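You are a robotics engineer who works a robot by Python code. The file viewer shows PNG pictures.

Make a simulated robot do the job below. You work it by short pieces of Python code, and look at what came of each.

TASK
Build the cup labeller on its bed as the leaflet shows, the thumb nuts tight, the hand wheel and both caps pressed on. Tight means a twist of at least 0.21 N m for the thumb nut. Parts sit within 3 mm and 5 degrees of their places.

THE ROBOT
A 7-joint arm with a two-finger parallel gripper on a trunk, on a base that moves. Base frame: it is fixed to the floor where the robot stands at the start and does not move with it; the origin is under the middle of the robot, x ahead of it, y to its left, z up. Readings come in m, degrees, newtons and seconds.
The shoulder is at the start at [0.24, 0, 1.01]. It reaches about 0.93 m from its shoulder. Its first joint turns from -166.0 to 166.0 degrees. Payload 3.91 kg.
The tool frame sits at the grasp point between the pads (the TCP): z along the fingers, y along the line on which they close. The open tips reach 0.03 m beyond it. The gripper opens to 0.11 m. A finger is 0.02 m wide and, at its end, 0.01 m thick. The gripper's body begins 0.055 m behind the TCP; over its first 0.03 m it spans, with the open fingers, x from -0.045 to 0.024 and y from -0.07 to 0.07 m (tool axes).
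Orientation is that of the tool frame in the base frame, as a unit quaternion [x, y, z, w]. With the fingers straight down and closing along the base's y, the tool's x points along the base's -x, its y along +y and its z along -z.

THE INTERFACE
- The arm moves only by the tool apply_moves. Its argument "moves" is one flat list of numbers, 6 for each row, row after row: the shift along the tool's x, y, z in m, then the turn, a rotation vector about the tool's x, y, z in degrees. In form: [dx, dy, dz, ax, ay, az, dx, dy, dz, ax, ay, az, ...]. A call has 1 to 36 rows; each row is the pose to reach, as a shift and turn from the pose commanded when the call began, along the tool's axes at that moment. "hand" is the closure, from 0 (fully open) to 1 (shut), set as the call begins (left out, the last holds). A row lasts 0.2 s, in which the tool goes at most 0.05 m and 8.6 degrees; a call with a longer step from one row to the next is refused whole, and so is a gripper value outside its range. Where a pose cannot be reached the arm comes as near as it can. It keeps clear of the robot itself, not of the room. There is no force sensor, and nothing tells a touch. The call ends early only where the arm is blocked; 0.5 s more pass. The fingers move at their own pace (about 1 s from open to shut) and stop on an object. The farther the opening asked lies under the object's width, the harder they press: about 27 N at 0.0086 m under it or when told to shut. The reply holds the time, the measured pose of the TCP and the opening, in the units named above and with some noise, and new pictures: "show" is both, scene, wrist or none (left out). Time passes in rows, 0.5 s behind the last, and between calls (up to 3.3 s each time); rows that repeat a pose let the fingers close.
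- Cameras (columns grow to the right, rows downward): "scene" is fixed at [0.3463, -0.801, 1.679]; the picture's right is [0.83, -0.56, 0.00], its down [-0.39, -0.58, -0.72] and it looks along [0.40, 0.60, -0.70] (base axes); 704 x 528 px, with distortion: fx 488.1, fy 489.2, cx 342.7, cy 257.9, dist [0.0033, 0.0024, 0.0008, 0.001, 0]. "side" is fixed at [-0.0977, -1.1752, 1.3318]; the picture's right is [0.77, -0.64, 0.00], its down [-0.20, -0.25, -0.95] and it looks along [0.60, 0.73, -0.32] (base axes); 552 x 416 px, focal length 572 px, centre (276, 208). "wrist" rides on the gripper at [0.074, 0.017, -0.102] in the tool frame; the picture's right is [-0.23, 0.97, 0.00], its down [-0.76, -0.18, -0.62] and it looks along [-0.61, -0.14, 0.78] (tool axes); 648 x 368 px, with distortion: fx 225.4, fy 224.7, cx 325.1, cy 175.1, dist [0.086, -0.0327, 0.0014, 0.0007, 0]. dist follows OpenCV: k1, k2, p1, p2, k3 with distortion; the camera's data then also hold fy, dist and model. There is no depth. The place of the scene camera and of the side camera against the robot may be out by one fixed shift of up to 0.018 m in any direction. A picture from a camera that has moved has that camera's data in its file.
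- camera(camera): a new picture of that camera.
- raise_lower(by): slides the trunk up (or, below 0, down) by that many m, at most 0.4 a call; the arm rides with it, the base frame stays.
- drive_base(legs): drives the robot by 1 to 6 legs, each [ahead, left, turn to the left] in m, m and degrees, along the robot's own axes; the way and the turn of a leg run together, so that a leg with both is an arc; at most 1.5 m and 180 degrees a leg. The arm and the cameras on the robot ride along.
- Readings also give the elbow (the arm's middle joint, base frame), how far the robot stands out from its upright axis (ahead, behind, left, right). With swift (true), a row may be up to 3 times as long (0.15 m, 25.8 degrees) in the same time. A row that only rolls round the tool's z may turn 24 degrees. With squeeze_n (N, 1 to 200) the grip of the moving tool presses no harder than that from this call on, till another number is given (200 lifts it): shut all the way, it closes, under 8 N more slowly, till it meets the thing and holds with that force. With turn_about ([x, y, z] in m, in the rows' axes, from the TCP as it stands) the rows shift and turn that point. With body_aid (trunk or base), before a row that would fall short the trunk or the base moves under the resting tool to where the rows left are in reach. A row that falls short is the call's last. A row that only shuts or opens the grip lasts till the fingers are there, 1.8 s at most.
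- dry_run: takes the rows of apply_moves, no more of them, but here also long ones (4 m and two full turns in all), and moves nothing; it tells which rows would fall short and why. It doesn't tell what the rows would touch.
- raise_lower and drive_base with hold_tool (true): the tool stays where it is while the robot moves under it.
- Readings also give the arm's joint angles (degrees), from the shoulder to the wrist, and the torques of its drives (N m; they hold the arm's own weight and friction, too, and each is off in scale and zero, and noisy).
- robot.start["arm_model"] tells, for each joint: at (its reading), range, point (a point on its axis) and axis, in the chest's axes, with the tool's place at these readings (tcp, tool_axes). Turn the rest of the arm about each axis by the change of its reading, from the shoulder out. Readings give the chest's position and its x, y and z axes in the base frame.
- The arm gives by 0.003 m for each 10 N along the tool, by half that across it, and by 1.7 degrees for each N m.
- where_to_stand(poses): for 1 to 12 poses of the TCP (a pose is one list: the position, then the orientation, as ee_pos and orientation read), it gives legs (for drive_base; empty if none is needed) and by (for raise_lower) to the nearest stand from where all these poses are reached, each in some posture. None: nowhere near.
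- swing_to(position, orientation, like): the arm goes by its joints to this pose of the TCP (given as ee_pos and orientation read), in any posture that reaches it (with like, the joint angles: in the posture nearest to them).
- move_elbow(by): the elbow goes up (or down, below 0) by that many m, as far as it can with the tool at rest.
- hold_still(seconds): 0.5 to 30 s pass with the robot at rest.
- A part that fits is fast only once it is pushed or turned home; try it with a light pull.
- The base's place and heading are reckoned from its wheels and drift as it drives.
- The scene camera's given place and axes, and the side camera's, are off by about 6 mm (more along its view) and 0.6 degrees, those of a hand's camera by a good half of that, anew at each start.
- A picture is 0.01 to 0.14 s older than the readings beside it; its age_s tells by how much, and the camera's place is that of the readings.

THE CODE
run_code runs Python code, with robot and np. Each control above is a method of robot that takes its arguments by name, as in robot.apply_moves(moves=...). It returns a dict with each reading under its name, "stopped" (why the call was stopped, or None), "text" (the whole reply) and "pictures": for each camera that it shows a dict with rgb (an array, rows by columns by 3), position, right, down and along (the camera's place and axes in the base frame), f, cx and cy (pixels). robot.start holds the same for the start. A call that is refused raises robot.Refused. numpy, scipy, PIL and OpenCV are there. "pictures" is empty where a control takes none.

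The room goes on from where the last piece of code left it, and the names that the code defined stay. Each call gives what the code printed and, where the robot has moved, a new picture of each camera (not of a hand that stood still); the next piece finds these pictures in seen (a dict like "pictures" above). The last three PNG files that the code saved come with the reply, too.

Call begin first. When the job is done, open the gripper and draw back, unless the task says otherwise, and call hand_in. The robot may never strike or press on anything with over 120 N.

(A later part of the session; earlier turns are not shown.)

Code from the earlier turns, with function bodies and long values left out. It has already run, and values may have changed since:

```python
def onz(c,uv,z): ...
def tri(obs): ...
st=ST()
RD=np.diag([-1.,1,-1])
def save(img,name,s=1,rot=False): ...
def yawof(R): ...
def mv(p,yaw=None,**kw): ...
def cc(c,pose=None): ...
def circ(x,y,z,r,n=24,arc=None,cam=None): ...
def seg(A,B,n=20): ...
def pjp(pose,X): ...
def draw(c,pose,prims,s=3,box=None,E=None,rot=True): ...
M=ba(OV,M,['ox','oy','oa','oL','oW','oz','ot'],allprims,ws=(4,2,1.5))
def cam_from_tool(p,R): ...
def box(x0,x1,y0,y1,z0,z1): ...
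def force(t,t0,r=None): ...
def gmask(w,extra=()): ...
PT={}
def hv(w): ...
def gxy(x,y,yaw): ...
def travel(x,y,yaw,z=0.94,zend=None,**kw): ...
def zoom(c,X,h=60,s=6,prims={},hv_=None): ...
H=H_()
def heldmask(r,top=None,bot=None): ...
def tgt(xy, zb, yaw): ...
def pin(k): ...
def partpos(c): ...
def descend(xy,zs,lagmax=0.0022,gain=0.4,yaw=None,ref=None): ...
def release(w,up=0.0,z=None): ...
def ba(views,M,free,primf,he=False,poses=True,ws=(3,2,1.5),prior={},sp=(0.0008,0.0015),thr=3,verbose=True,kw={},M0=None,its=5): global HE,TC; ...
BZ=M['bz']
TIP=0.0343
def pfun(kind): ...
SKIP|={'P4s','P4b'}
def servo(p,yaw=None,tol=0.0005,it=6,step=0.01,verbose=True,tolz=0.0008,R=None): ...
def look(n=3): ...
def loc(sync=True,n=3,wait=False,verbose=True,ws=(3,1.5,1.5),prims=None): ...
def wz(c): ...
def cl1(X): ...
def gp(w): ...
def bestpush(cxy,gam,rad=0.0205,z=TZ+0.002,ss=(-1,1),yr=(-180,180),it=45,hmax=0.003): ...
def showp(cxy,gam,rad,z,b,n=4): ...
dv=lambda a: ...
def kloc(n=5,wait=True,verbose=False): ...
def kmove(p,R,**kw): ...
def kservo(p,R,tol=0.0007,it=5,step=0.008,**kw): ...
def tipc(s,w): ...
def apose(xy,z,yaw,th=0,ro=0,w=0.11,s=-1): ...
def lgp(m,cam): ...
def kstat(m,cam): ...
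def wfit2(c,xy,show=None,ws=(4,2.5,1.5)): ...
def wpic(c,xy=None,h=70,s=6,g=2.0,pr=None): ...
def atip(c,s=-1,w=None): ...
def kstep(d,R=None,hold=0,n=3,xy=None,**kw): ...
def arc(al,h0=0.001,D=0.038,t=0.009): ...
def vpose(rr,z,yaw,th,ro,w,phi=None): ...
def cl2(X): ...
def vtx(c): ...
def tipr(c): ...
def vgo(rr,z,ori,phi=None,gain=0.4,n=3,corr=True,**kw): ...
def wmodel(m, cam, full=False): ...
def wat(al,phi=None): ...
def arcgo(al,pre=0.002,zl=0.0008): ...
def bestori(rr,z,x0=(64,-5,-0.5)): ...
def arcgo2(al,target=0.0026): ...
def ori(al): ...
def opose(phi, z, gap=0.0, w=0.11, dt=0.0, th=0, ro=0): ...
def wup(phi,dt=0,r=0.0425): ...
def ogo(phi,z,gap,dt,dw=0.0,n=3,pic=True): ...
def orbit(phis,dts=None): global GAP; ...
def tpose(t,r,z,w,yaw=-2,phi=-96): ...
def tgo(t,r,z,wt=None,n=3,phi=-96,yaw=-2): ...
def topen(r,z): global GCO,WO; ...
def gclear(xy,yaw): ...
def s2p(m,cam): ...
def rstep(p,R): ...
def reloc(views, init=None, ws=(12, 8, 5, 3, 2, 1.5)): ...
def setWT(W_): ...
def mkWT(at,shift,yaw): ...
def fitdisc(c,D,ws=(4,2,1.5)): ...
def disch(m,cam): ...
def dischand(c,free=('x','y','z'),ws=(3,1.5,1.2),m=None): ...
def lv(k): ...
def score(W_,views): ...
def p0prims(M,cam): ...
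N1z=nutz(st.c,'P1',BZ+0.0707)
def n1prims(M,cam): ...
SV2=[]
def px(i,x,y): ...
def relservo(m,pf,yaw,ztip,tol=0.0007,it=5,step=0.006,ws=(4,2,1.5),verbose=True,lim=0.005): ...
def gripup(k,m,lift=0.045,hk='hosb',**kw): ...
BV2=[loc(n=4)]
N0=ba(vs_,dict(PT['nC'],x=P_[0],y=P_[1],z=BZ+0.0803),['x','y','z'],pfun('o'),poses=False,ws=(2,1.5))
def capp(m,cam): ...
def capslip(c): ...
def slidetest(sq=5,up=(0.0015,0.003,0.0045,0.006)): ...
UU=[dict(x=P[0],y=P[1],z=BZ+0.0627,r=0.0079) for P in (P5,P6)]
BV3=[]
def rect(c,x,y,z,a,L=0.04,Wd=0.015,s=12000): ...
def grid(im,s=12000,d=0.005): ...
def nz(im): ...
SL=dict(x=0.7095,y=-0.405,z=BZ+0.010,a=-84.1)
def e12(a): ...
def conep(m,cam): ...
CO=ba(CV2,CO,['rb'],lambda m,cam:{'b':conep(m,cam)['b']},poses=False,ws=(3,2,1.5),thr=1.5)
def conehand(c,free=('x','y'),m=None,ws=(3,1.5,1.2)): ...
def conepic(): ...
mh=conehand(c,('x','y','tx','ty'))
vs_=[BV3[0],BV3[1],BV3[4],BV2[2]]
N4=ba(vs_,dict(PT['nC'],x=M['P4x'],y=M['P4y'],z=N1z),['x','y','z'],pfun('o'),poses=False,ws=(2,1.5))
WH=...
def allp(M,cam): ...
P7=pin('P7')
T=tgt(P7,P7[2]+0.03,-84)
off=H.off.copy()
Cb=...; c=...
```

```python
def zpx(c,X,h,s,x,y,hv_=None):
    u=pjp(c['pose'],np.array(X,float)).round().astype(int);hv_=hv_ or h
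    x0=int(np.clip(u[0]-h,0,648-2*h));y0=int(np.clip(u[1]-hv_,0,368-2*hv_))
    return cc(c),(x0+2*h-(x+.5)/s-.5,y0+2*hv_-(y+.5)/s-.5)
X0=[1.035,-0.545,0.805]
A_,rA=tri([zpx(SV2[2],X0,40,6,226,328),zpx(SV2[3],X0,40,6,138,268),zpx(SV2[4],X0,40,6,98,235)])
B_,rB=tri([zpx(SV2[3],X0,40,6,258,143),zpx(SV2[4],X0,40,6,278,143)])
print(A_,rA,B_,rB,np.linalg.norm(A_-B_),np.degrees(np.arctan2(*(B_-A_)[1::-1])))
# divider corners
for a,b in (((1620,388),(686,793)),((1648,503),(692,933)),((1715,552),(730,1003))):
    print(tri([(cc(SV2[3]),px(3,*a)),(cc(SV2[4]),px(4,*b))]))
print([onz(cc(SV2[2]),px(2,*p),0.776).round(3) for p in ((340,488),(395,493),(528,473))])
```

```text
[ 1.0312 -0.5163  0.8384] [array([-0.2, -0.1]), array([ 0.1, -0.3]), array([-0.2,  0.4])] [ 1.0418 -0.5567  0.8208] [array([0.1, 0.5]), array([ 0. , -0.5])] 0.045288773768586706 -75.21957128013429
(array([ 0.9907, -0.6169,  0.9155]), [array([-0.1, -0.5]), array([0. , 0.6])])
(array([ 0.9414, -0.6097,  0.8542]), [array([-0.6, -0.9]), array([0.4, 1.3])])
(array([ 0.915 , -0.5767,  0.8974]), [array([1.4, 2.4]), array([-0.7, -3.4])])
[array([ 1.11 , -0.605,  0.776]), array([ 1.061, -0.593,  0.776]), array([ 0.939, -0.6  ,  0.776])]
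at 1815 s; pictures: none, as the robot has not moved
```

```python
print(onz(*zpx(SV2[3],X0,40,6,258,143),0.838),onz(*zpx(SV2[4],X0,40,6,278,143),0.838))
travel(1.0,-0.52,-84,z=0.95,hand=hv(0.034));st.mask=gmask(st.r['width'])
BL=[]
for p,yw in (([1.0,-0.53,0.93],-84),([1.032,-0.53,0.925],-120),([1.032,-0.53,0.925],-45),([1.032,-0.536,0.90],-84)):
    mv(p,yw,quiet=True,step=0.02);BL.append(loc(n=6,ws=(4,2.5,1.5,1.5)))
save(np.hstack([nz(zoom(v,[1.033,-0.534,0.812],35,7,{},55)) for v in BL]),'a.png')
```

```text
[ 1.0348 -0.5488  0.838 ] [ 1.0348 -0.5517  0.838 ]
t 1817.5 p [ 0.9993 -0.5199  0.9484] err mm [-0.7  0.1 -1.6] deg [0.2 0.2 0.3] w 0.0346 q [53.0, 95.2, -87.0, 60.4, -86.8, 95.4, -89.3] 
loc [ 0.9988 -0.529   0.9316] vs cmd mm [-1.23  1.03  1.61] deg [-0.05 -0.06  0.34] n 45 med 0.08 sd [0.32 0.38 0.27] d [ 0.8  0.5 -0. ]
loc [ 1.0306 -0.5322  0.924 ] vs cmd mm [-1.41 -2.15 -0.97] deg [ 0.43  0.18 -0.32] n 97 med 0.29 sd [0.25 0.34 0.3 ] d [-2.4 -0.8 -0.4]
loc [ 1.0337 -0.5274  0.9264] vs cmd mm [1.71 2.57 1.37] deg [-0.34 -0.17  0.29] n 26 med 0.15 sd [0.37 0.38 0.29] d [0.2 0.9 1.4]
loc [ 1.0308 -0.5361  0.8989] vs cmd mm [-1.21 -0.05 -1.07] deg [-0.23  0.16  0.03] n 42 med 0.10 sd [0.33 0.36 0.26] d [-0.9 -0.   1.3]
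at 1824 s; pictures: scene, wrist, side, a.png
```

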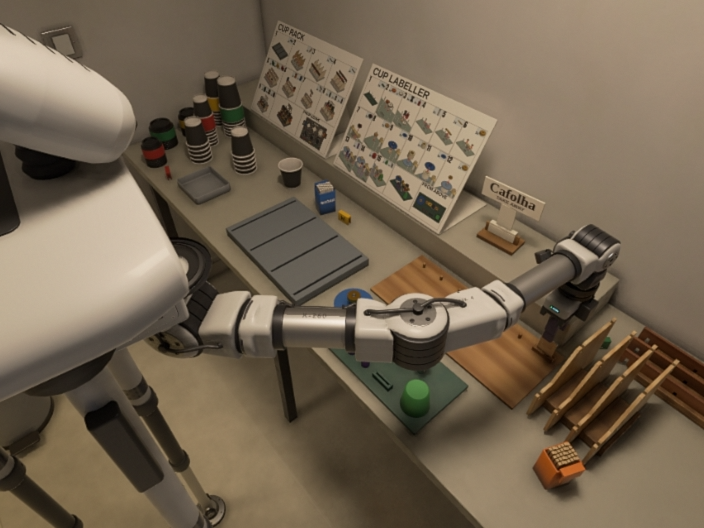

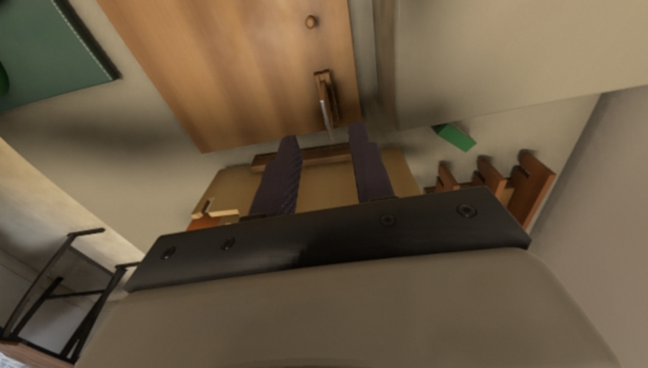

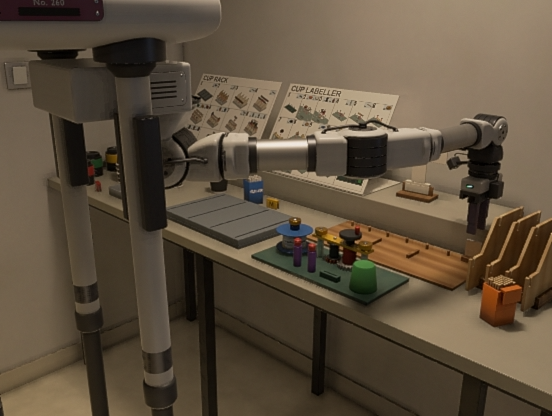

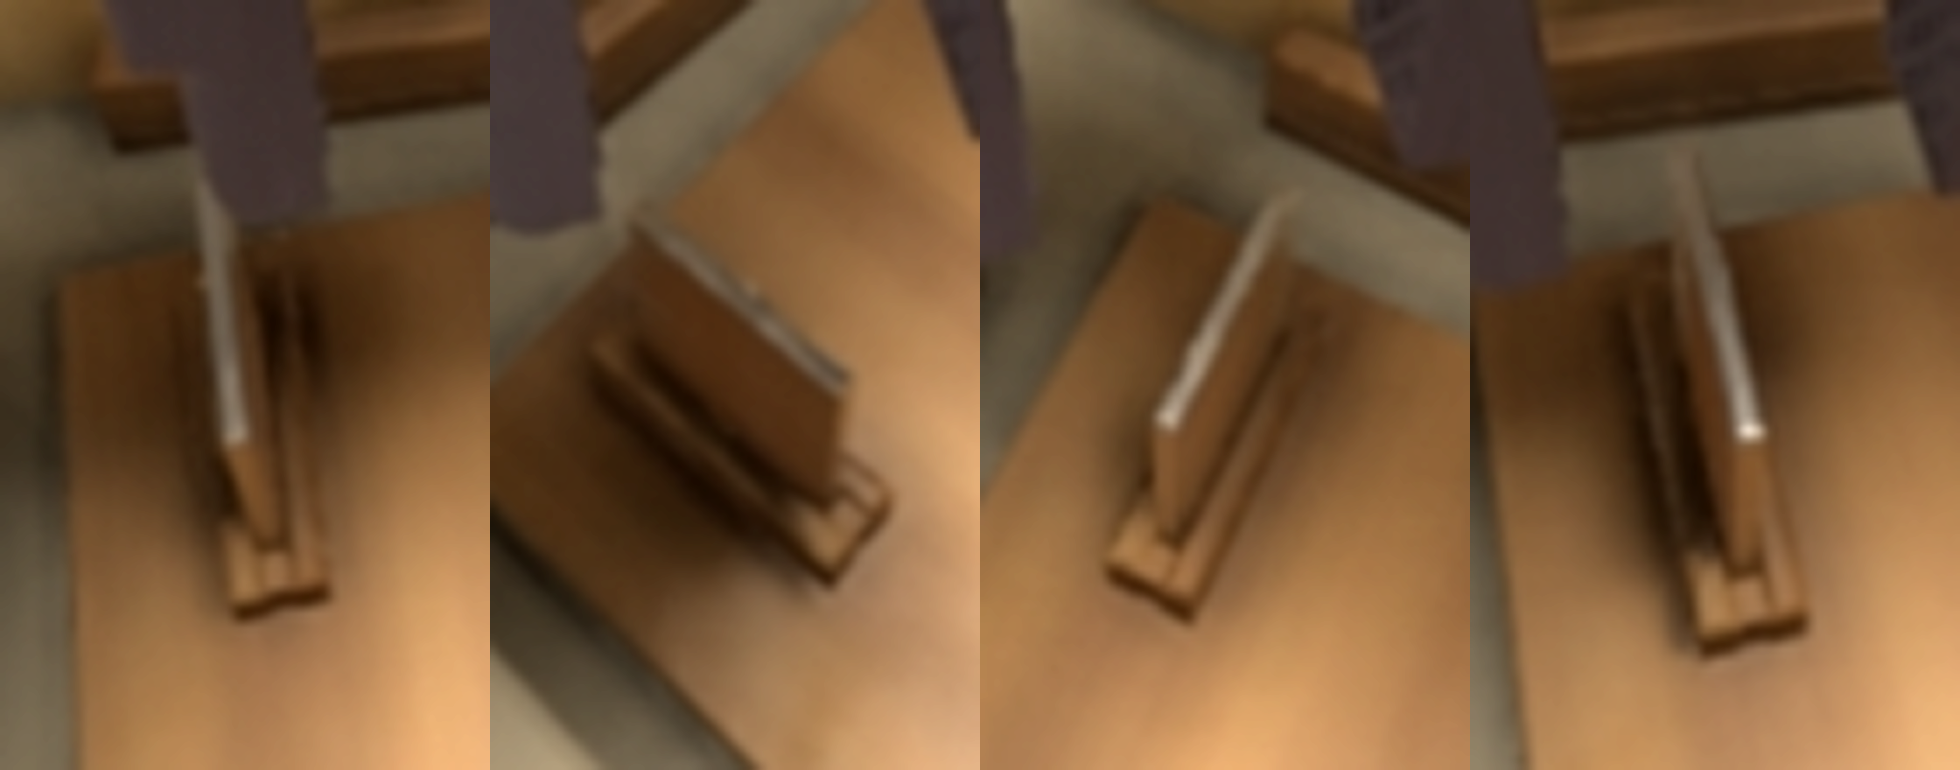

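```python
X0=[1.033,-0.534,0.812];Z=lambda i,x,y:zpx(BL[i],X0,35,7,x,y,55)
A_,rA=tri([Z(0,235,443),Z(1,353,388),Z(2,186,428),Z(3,281,438)])
B_,rB=tri([Z(1,148,220),Z(2,312,190),Z(3,213,152)])
print(A_,rA,B_,rB,np.linalg.norm(A_-B_),np.degrees(np.arctan2(*(B_-A_)[1::-1])))
def bladep(m,cam,parts='ts'):
    a=m['a'];u=np.array([np.cos(a),np.sin(a),0]);n=np.array([-u[1],u[0],0]);o=np.array([m['x'],m['y'],m['z']]);L,t=m['L']/2,m['t']/2
    dn=np.array([0,0,-1.]);p=m.get('p',0);r=m.get('ro',0);u=u+p*np.array([0,0,1.]);dn=dn+p*np.array([np.cos(a),np.sin(a),0])+r*n
    out={'t1':seg(o+t*n-0.9*L*u,o+t*n+0.9*L*u,12),'t2':seg(o-t*n-0.9*L*u,o-t*n+0.9*L*u,12),'n':seg(o-L*u-t*n,o-L*u+t*n,3),'f':seg(o+L*u-t*n,o+L*u+t*n,3)}
    if 's' in parts:
        h=m.get('hs',0.035)
        for nm,su,sn in (('s1',-1,1),('s2',-1,-1),('s3',1,1),('s4',1,-1)): out[nm]=seg(o+su*L*u+sn*t*n,o+su*L*u+sn*t*n+h*dn,8)
    return out
BLm=dict(x=(A_[0]+B_[0])/2,y=(A_[1]+B_[1])/2,z=(A_[2]+B_[2])/2,a=np.radians(-84),L=0.036,t=0.003)
save(np.hstack([zoom(dict(v,rgb=nz(v['rgb'])),X0,35,7,bladep(BLm,None),55) for v in BL]),'a.png');print(BLm)
```

```text
[ 1.031  -0.5165  0.8386] [array([-0.3,  0.4]), array([-0.3, -0.6]), array([-0.1,  0.4]), array([ 0.1, -0.1])] [ 1.0344 -0.5514  0.8378] [array([0.5, 0.9]), array([ 0.6, -0.6]), array([-0.1, -0.2])] 0.0351190808078781 -84.4704679205263
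{'x': np.float64(1.0327108704380834), 'y': np.float64(-0.533947617240957), 'z': np.float64(0.8381649319128333), 'a': np.float64(-1.4660765716752369), 'L': 0.036, 't': 0.003}
at 1824 s; pictures: a.png
```

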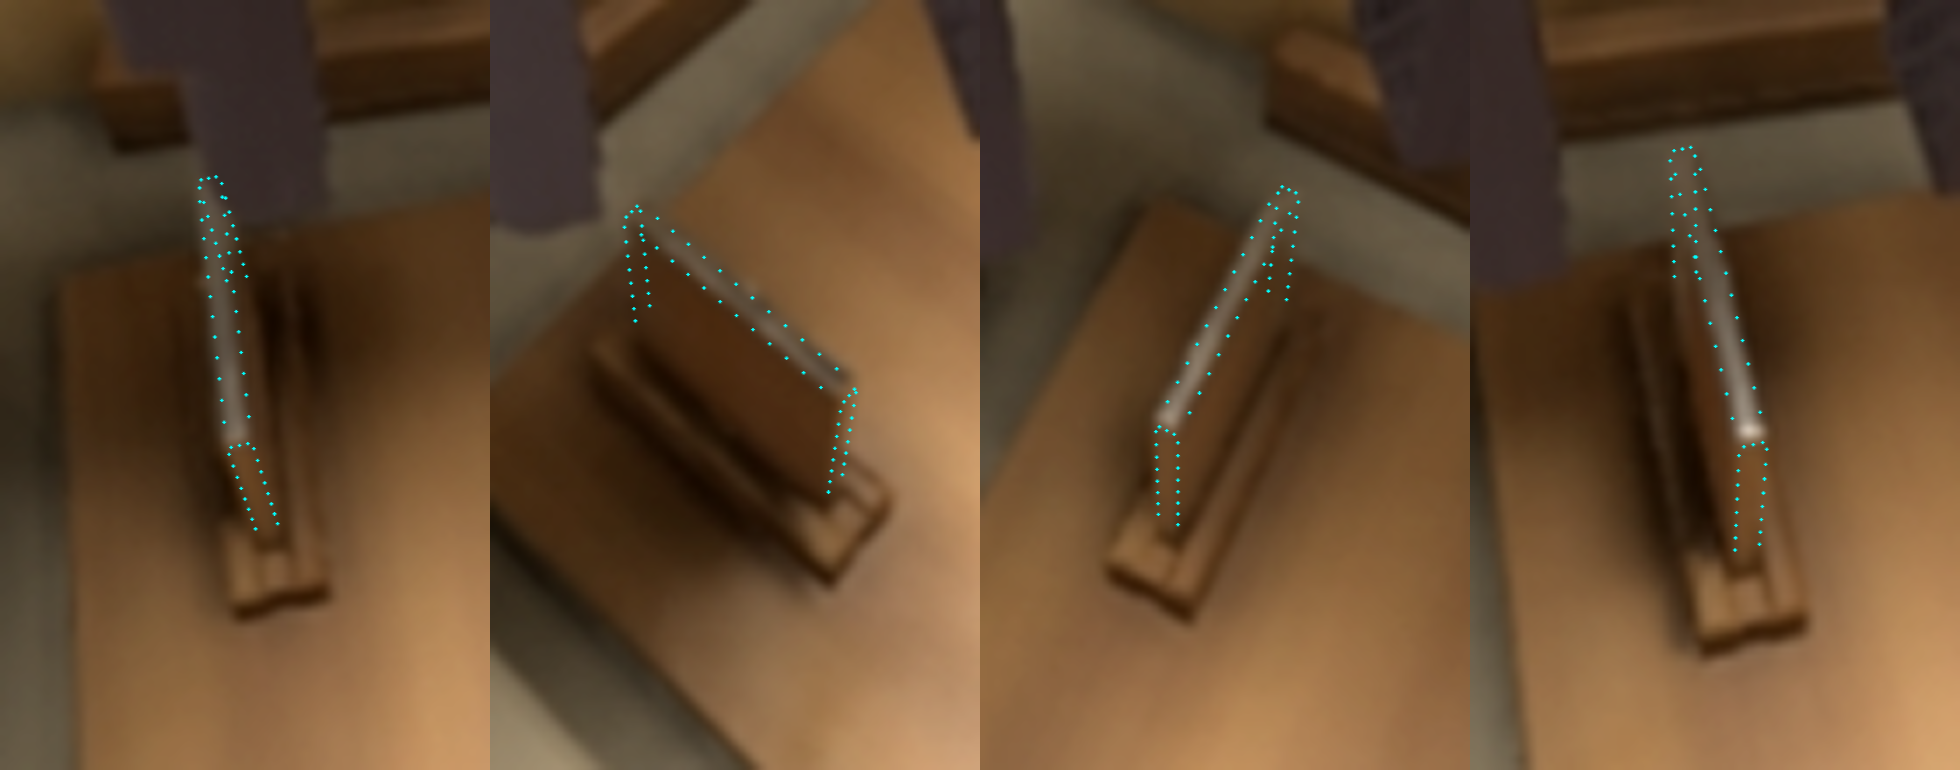

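```python
BLm.update(a=np.radians(-84.3),L=0.0355);yaw=-84.3
def bt(m,cam):
    o=bladep(m,cam,'t');return {k:o[k] for k in ('t1','t2','n')}
BLm=ba(BL,BLm,['x','y','a','t'],bt,poses=False,ws=(1.5,1.2),thr=2);print(np.degrees(BLm['a']))
mv(st.p,hand=hv(0.024),hold=2,quiet=True);st.mask=gmask(st.r['width'])
c=servo([*gxy(BLm['x'],BLm['y'],yaw),0.838+TIP+0.005],yaw,tol=0.0008);m=ba([c],BLm,['x','y'],bt,poses=False,ws=(2,1.2),thr=2)
save(zoom(dict(c,rgb=nz(c['rgb'])),[m['x'],m['y'],0.82],50,7,bladep(m,None),60),'a.png');print((c['tool'][0]-[*gxy(m['x'],m['y'],yaw),0.838+TIP])*1e3)
```

```text
n 101 med px 0.24 x=1.0331(0.04) y=-0.5341(0.09) a=-1.4525(3.95) t=0.0027(0.07)
-83.2214061729669
servo 1 err [ 0.19  0.2  -0.46] [ 0.23  0.03 -0.22] n 40 med 0.08 d [-0.2  0.2  1. ]
n 25 med px 0.41 x=1.0327(0.07) y=-0.5342(0.12)
[0.5328 0.3464 4.5395]
at 1826 s; pictures: scene, wrist, side, a.png
```

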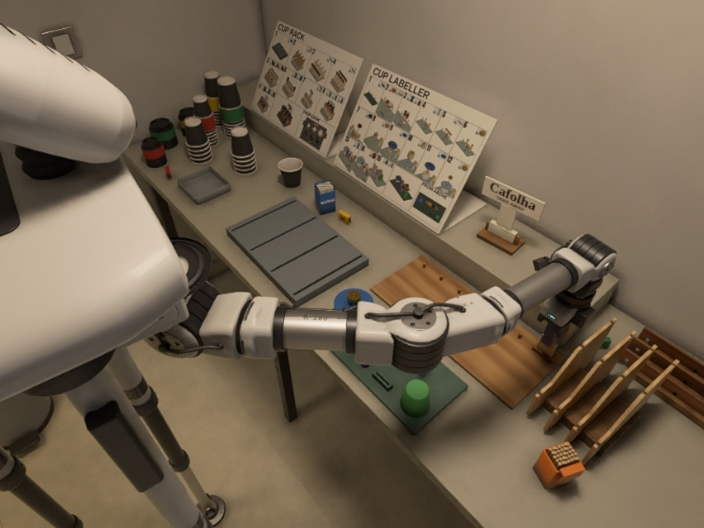

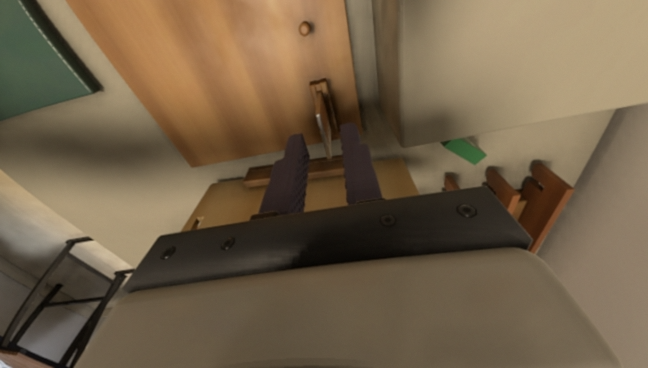

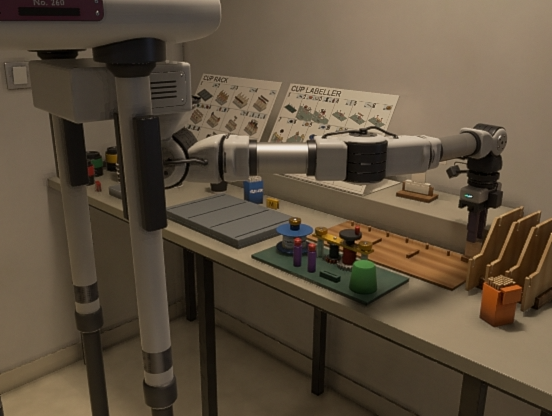

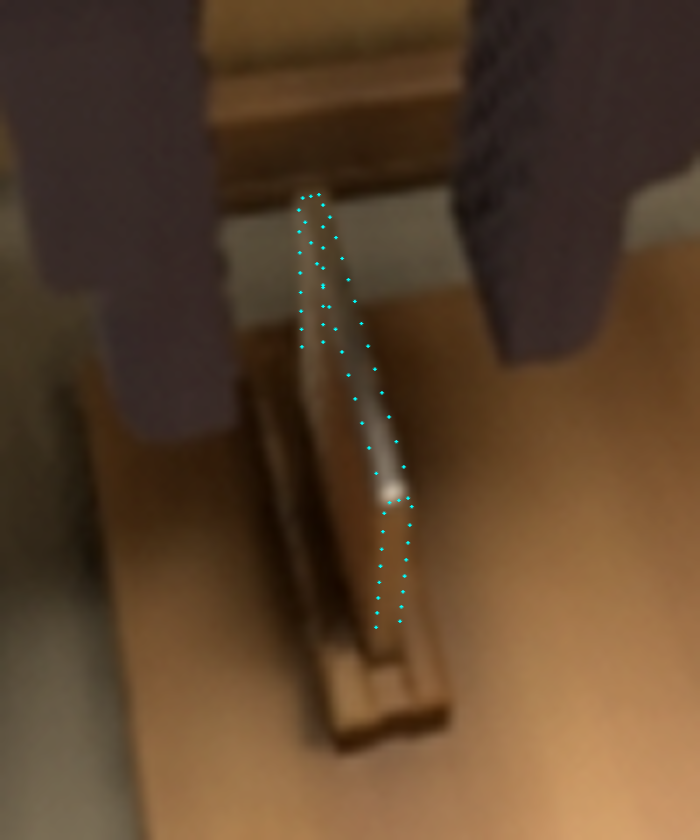

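```python
t0=np.array(st.r['joint torques']);yaw=-84.0
c=servo([*gxy(1.0329,-0.5341,yaw),0.815+TIP],yaw,tol=0.0005,step=0.006);cb0=loc(sync=False,n=6);print(force(st.r['joint torques'],t0)[:3]);t0=np.array(st.r['joint torques'])
mv(st.p,hand=hv(0.010),hold=3,quiet=True);st.mask=gmask(st.r['width']);cb1=loc(sync=False,n=6)
mv(st.p,hand=1,hold=4,quiet=True);st.mask=gmask(st.r['width']);cb2=loc(sync=False,n=6);print('w',st.r['width'],force(st.r['joint torques'],t0).round(2))
mB=dict(BLm,x=1.0329,y=-0.5341,a=np.radians(-84),t=0.003,L=0.0355,hs=0.04)
save(np.hstack([zoom(dict(v,rgb=nz(v['rgb'])),[m['x'],m['y'],0.82],40,7,bladep(mB,None),60) for v in (cb0,cb1,cb2)]),'a.png')
```

```text
servo 5 err [ 0.8  -0.04  0.27] [ 0.28 -0.02  0.01] n 34 med 0.11 d [-1.1 -0.5  1.6]
loc [ 1.0335 -0.5358  0.8496] vs cmd mm [ 0.8  -0.04  0.28] deg [ 0.28 -0.02  0.  ] n 34 med 0.06 sd [0.27 0.33 0.24] d [-1.  -0.5  1.6]
[ 0.425  -0.3284 -0.7648]
loc [ 1.0335 -0.5353  0.8498] vs cmd mm [0.88 0.38 0.49] deg [-0.18  0.2   0.05] n 36 med 0.10 sd [0.27 0.33 0.24] d [ 0.1 -0.5  1.1]
loc [ 1.0333 -0.5355  0.8497] vs cmd mm [0.6  0.25 0.39] deg [-0.2   0.24  0.01] n 37 med 0.12 sd [0.27 0.32 0.23] d [ 0.  -0.6  0.9]
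w 0.002 [-0.7   0.06  0.33 -0.03 -0.02 -0.02]
at 1834 s; pictures: scene, wrist, side, a.png
```

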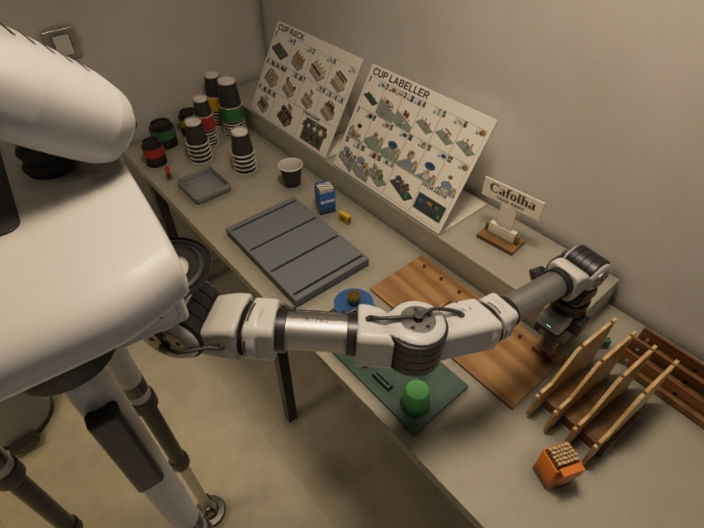

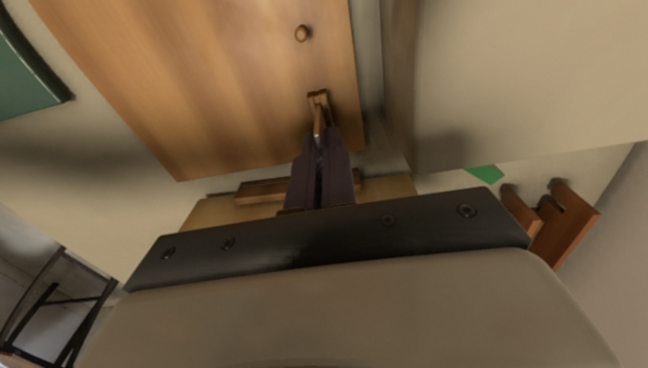

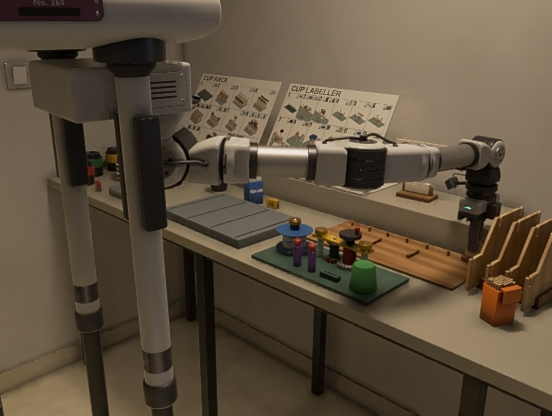

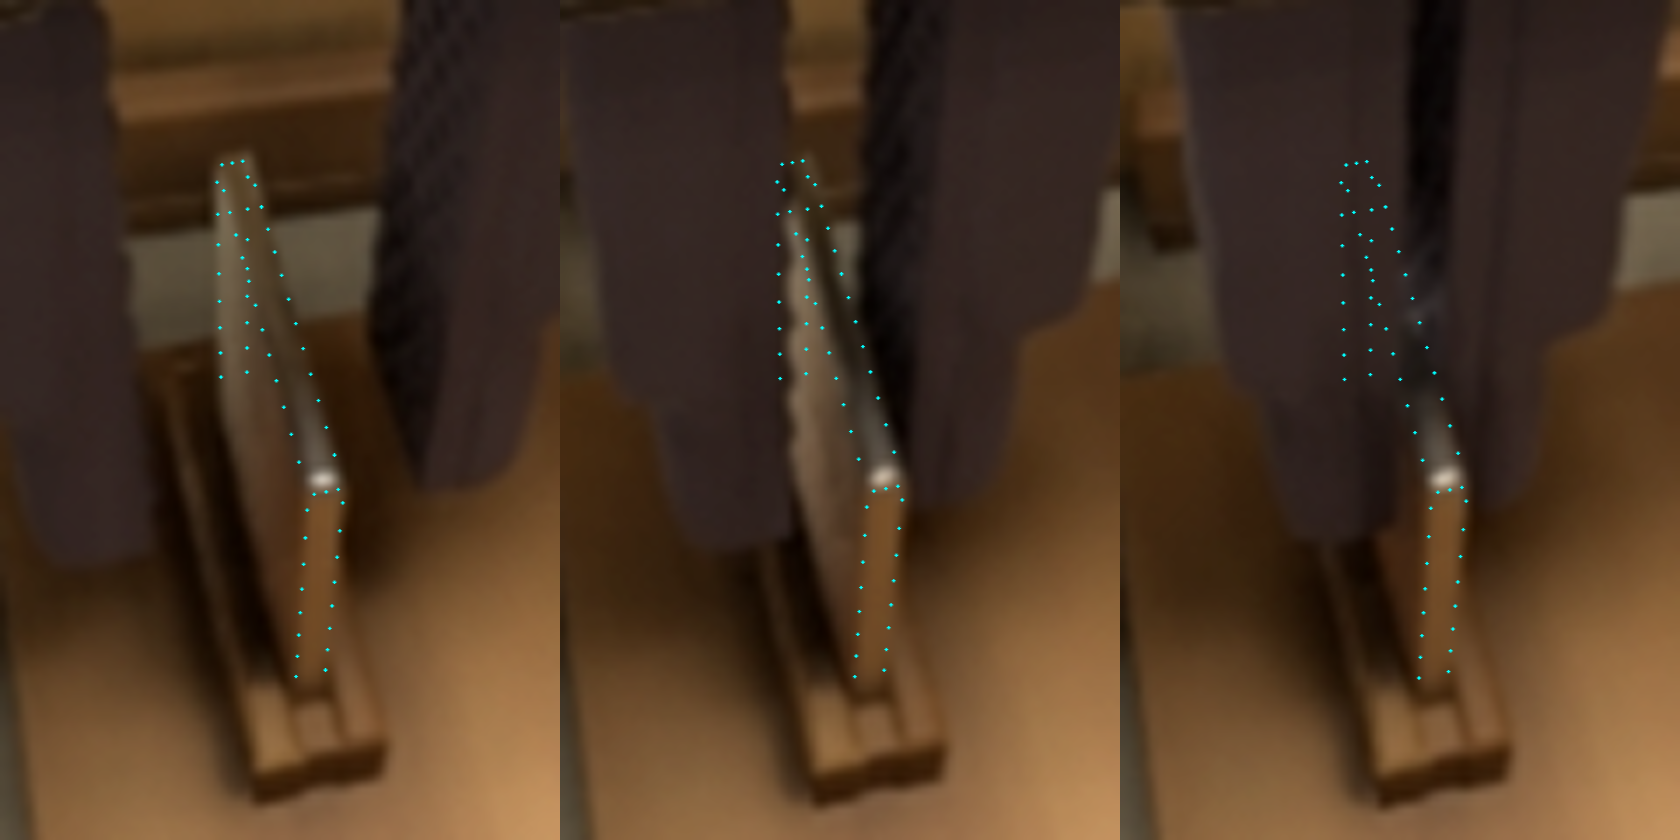

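```python
p,R=cb2['tool'];top=R.T@(np.array([1.0329,-0.5343,0.838])-p);bot=R.T@(np.array([1.0329,-0.5343,0.783])-p);ux=R.T@e12(-84)[0];print(top*1e3,bot*1e3,ux)
t0=np.array(st.r['joint torques']);st.p=cb2['tool'][0].copy();p0=st.p.copy()
for dz in (0.004,0.009,0.016,0.03):
    mv(p0+[0,0,dz],step=0.004,quiet=True);print(force(st.r['joint torques'],t0)[:3].round(1))
mv([st.p[0],st.p[1],0.975],step=0.015,quiet=True)
mv([0.87,-0.5,0.975],step=0.025,quiet=True);ch1=look(6)
mv([0.66,-0.42,0.975],step=0.025,quiet=True);ch2=look(6)
def bh(c): return dict(rgb=nz(c['rgb']),pose=cam_from_tool(np.zeros(3),RD))
mH=dict(x=-top[0],y=top[1],z=-top[2],a=0.,L=0.036,t=0.003,hs=0.055/0.9375)
save(np.hstack([zoom(bh(v),[mH['x'],0,-0.035],30,10,pr,45) for v,pr in ((ch1,{}),(ch1,bladep(mH,None)),(ch2,{}))]),'a.png')
```

```text
[ 1.2493 -0.195  11.6874] [ 1.4163  0.0507 66.6866] [-1.     -0.0001  0.003 ]
[ 0.3 -0.1 -1.5]
[ 1.8 -0.4 -1.4]
[-1.2  1.  -0.8]
[-0.6  0.7 -0.7]
at 1845 s; pictures: scene, wrist, side, a.png
```

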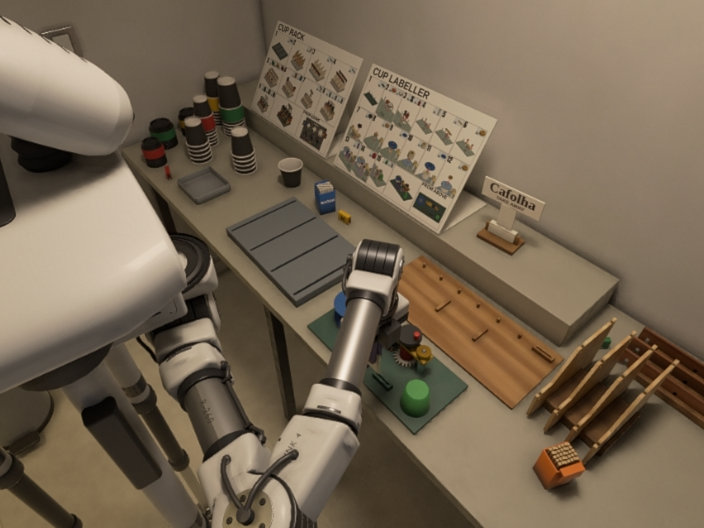

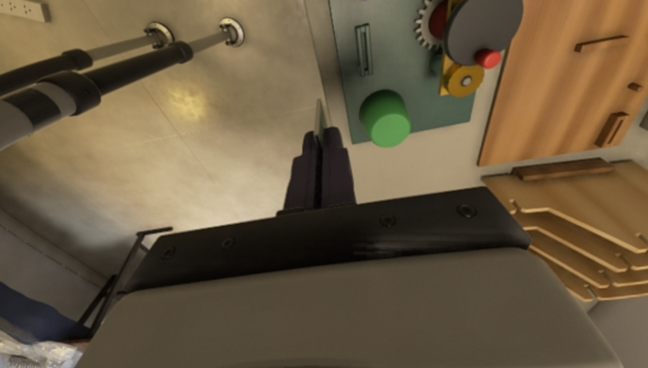

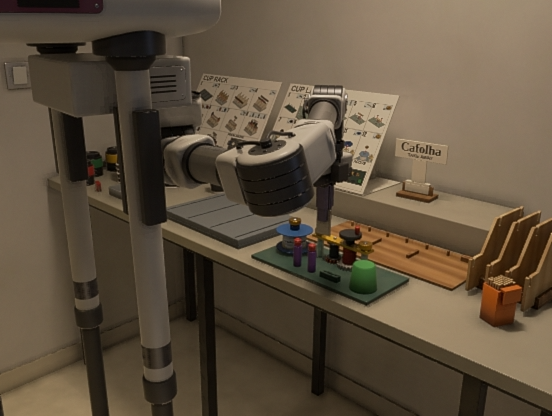

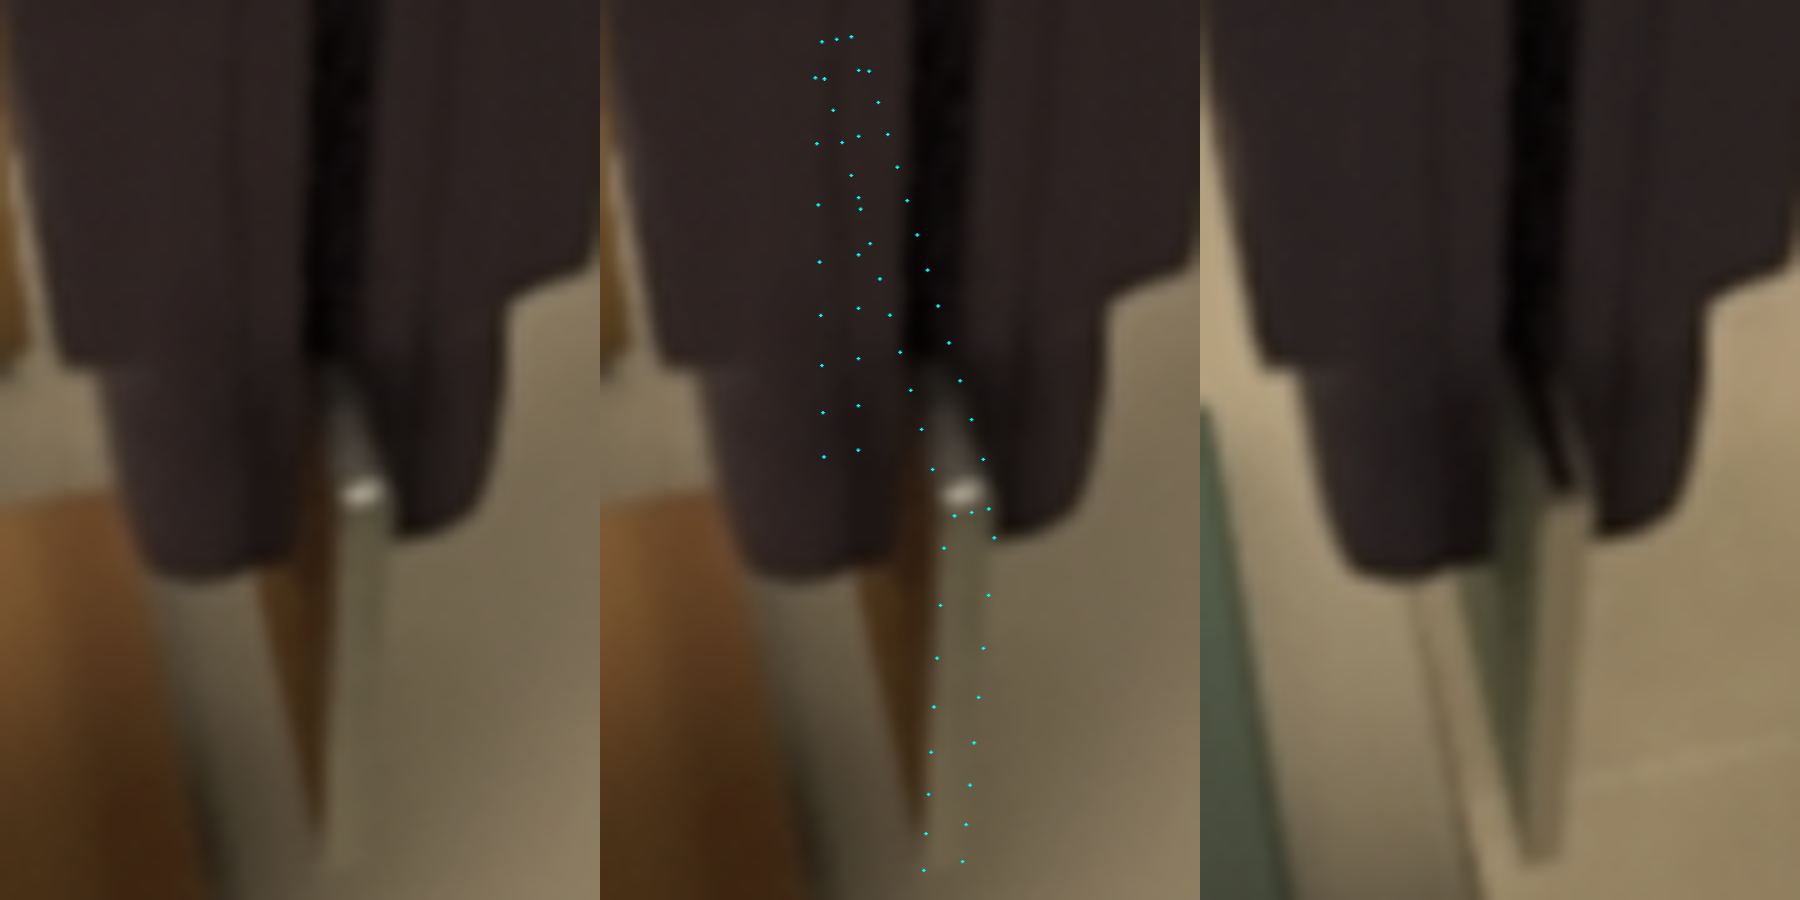

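```python
H.k='bl';H.off=np.array([0.0014,0.0001,0.0117]);H.h=0.055
st.mask=gmask(st.r['width'],[box(-0.0175,0.020,-0.002,0.002,0.011,0.067)])
_allp=allp
def allp2(M,cam):
    o=_allp(M,cam);o['co']=circ(Cb['x'],Cb['y'],Cb['z'],Cb['r'],24);return o
st.prims=allp2;S_=np.array([SL['x'],SL['y'],SL['z']]);yaw=-84.1
T=tgt(S_,S_[2]+0.03,yaw);travel(T[0],T[1],yaw,z=0.975,zend=T[2],step=0.02);c=loc(n=5,ws=(5,3,1.5,1.5))
c=servo(tgt(S_,S_[2]+0.003,yaw),tol=0.0004,it=8);c=loc(sync=False,n=6);st.c=c;print((partpos(c)-S_)*1e3,yawof(c['tool'][1]))
def slotp(m):
    u,n=e12(m['a']);o=np.array([m['x'],m['y'],m['z']])
    return {'a':seg(o+0.002*n-0.0185*u,o+0.002*n+0.0185*u,14),'b':seg(o-0.002*n-0.0185*u,o-0.002*n+0.0185*u,14),'c':seg(o-0.0185*u-0.002*n,o-0.0185*u+0.002*n,3),'d':seg(o-0.0235*u-0.007*n,o-0.0235*u+0.007*n,7),'e':seg(o+0.007*n-0.0235*u,o+0.007*n+0.0235*u,14),'f':seg(o-0.007*n-0.0235*u,o-0.007*n+0.0235*u,14)}
v=dict(c,rgb=nz(c['rgb']));save(np.hstack([zoom(v,S_+[0,0.008,0],30,12,pr,36) for pr in ({},slotp(SL))]),'a.png');save(draw(c,c['pose'],allp2(M,c['pose'][0]),2,E=c['E']),'b.png')
```

```text
t 1846.9 p [ 0.7066 -0.396   0.8947] err mm [-0.  -0.  -2.8] deg [-0.1 -0.1  0.2] w 0.002 q [90.9, 90.5, -89.3, 135.7, -89.4, 90.1, -51.8] 
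loc [ 0.7083 -0.3967  0.8945] vs cmd mm [ 1.65 -0.66 -2.94] deg [-0.08 -0.33  0.2 ] n 101 med 0.26 sd [0.12 0.13 0.12] d [ 0.6 -1.1  1.5]
servo 3 err [-0.34  0.15 -0.27] [ 0.1  -0.05  0.12] n 68 med 0.29 d [-1.1  0.1 -0.3]
loc [ 0.7063 -0.3959  0.8702] vs cmd mm [-0.33  0.14 -0.26] deg [ 0.1  -0.04  0.11] n 69 med 0.29 sd [0.14 0.12 0.1 ] d [-1.1  0.1 -0.3]
[-0.2906  0.2644  2.7435] -83.99115908403212
at 1850 s; pictures: scene, wrist, side, a.png, b.png
```

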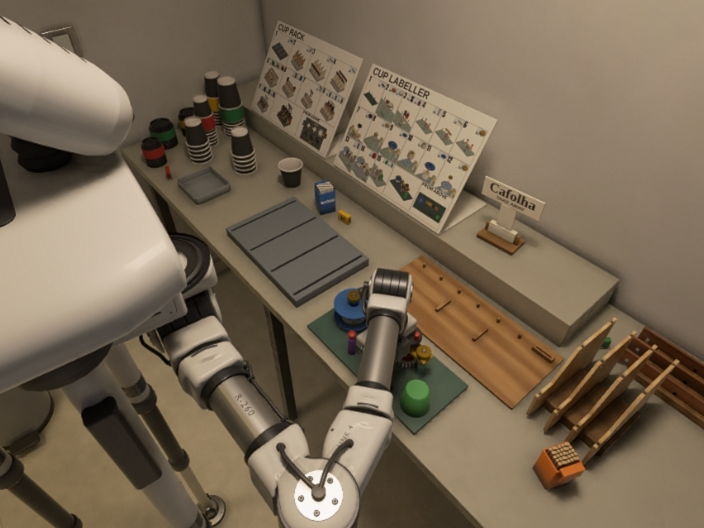

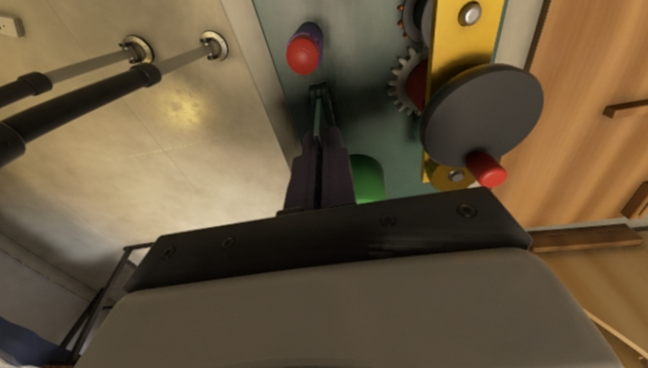

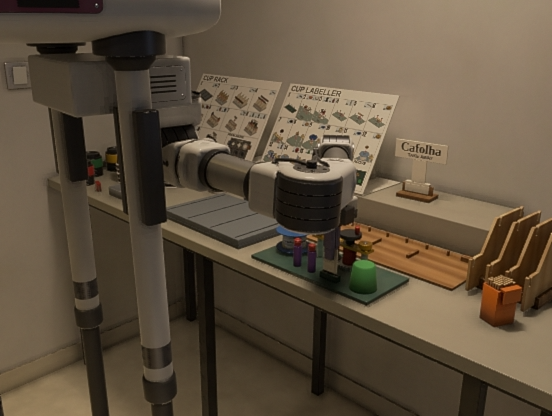

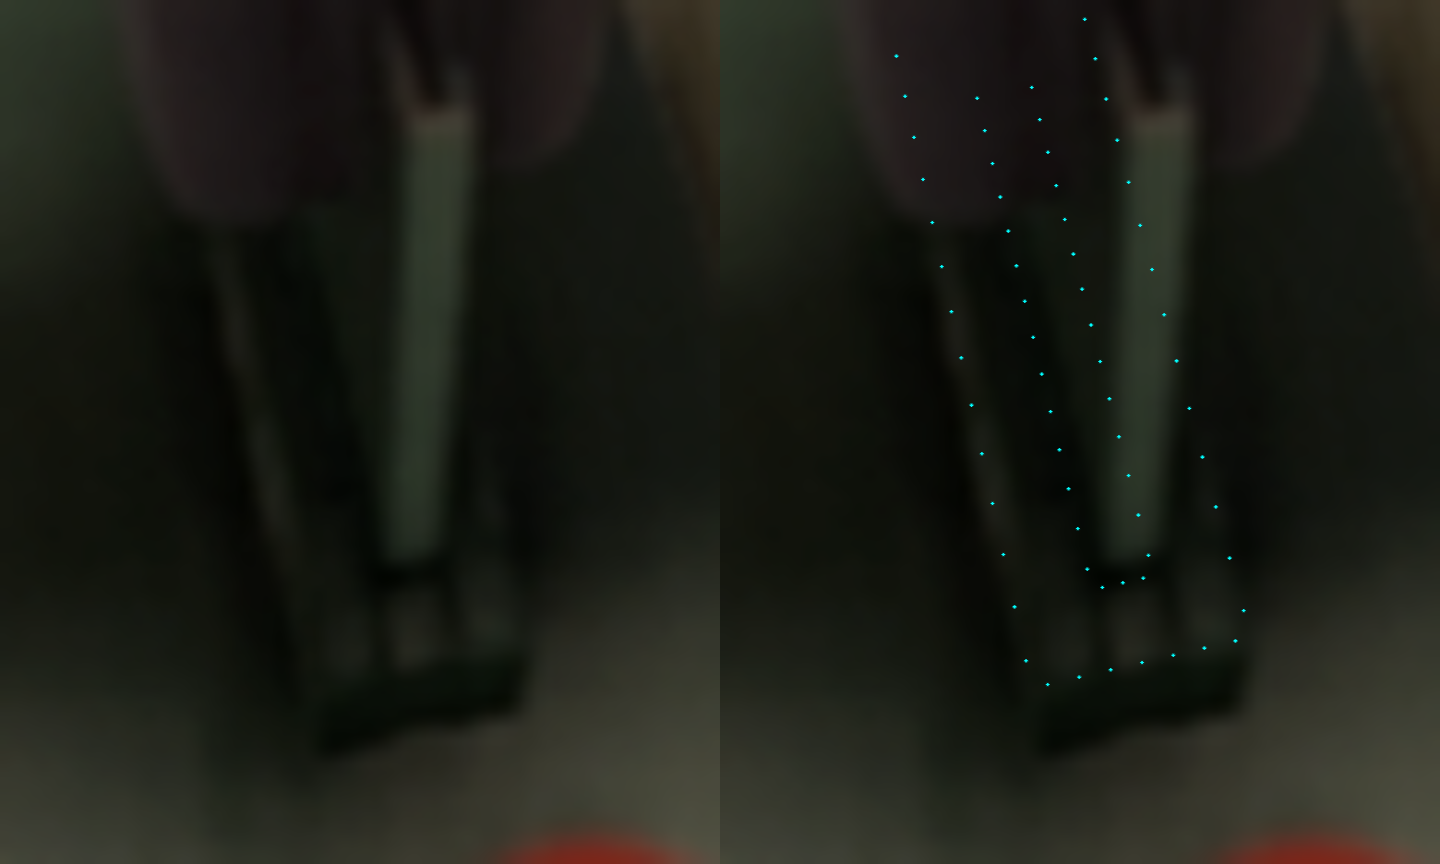

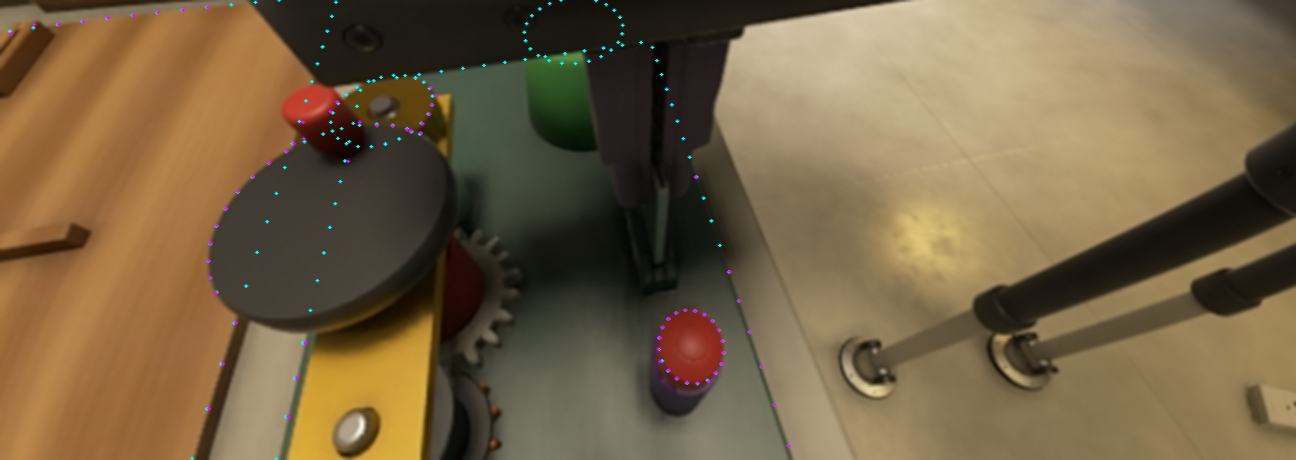

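```python
Sc=S_+[0.00025,0,0];st.t0=np.array(st.r['joint torques'])
c=servo(tgt(Sc,S_[2]+0.0015,yaw),tol=0.0003,it=6);print((partpos(c)-Sc)*1e3)
ok=descend(Sc,S_[2]+np.array([0.0,-0.001,-0.002,-0.0035,-0.005]),lagmax=0.0022,gain=0.4)
c=loc(sync=False,n=6);st.c=c;v=dict(c,rgb=nz(c['rgb']));save(np.hstack([zoom(v,S_+[0,0.008,0],30,12,pr,36) for pr in ({},slotp(SL))]),'a.png')
```

```text
servo 4 err [-0.25  0.02 -0.44] [0.13 0.02 0.17] n 67 med 0.20 d [ 1.  -0.3  0.3]
[-0.2719  0.1714  1.067 ]
cmd 14.0 is 15.1 lag 1.1 xy [-0.22  0.11] F [-0.   0.4  0.3] n 68
cmd 13.0 is 13.2 lag 0.2 xy [-0.1   0.06] F [-0.4  0.3  0.8] n 65
cmd 12.0 is 12.0 lag 0.0 xy [0.28 0.72] F [ 1.2  0.2 -0.9] n 65
cmd 10.5 is 11.7 lag 1.2 xy [0.07 0.4 ] F [-1.4 -0.3  1.7] n 64
cmd 9.0 is 9.4 lag 0.4 xy [-0.12 -0.57] F [-1.4  0.5  1.1] n 62
loc [ 0.7069 -0.3965  0.8628] vs cmd mm [ 0.07 -0.46  0.37] deg [-0.1   0.16  0.14] n 63 med 0.19 sd [0.13 0.11 0.09] d [ 0.9 -1.5  0.2]
at 1855 s; pictures: scene, wrist, side, a.png
```

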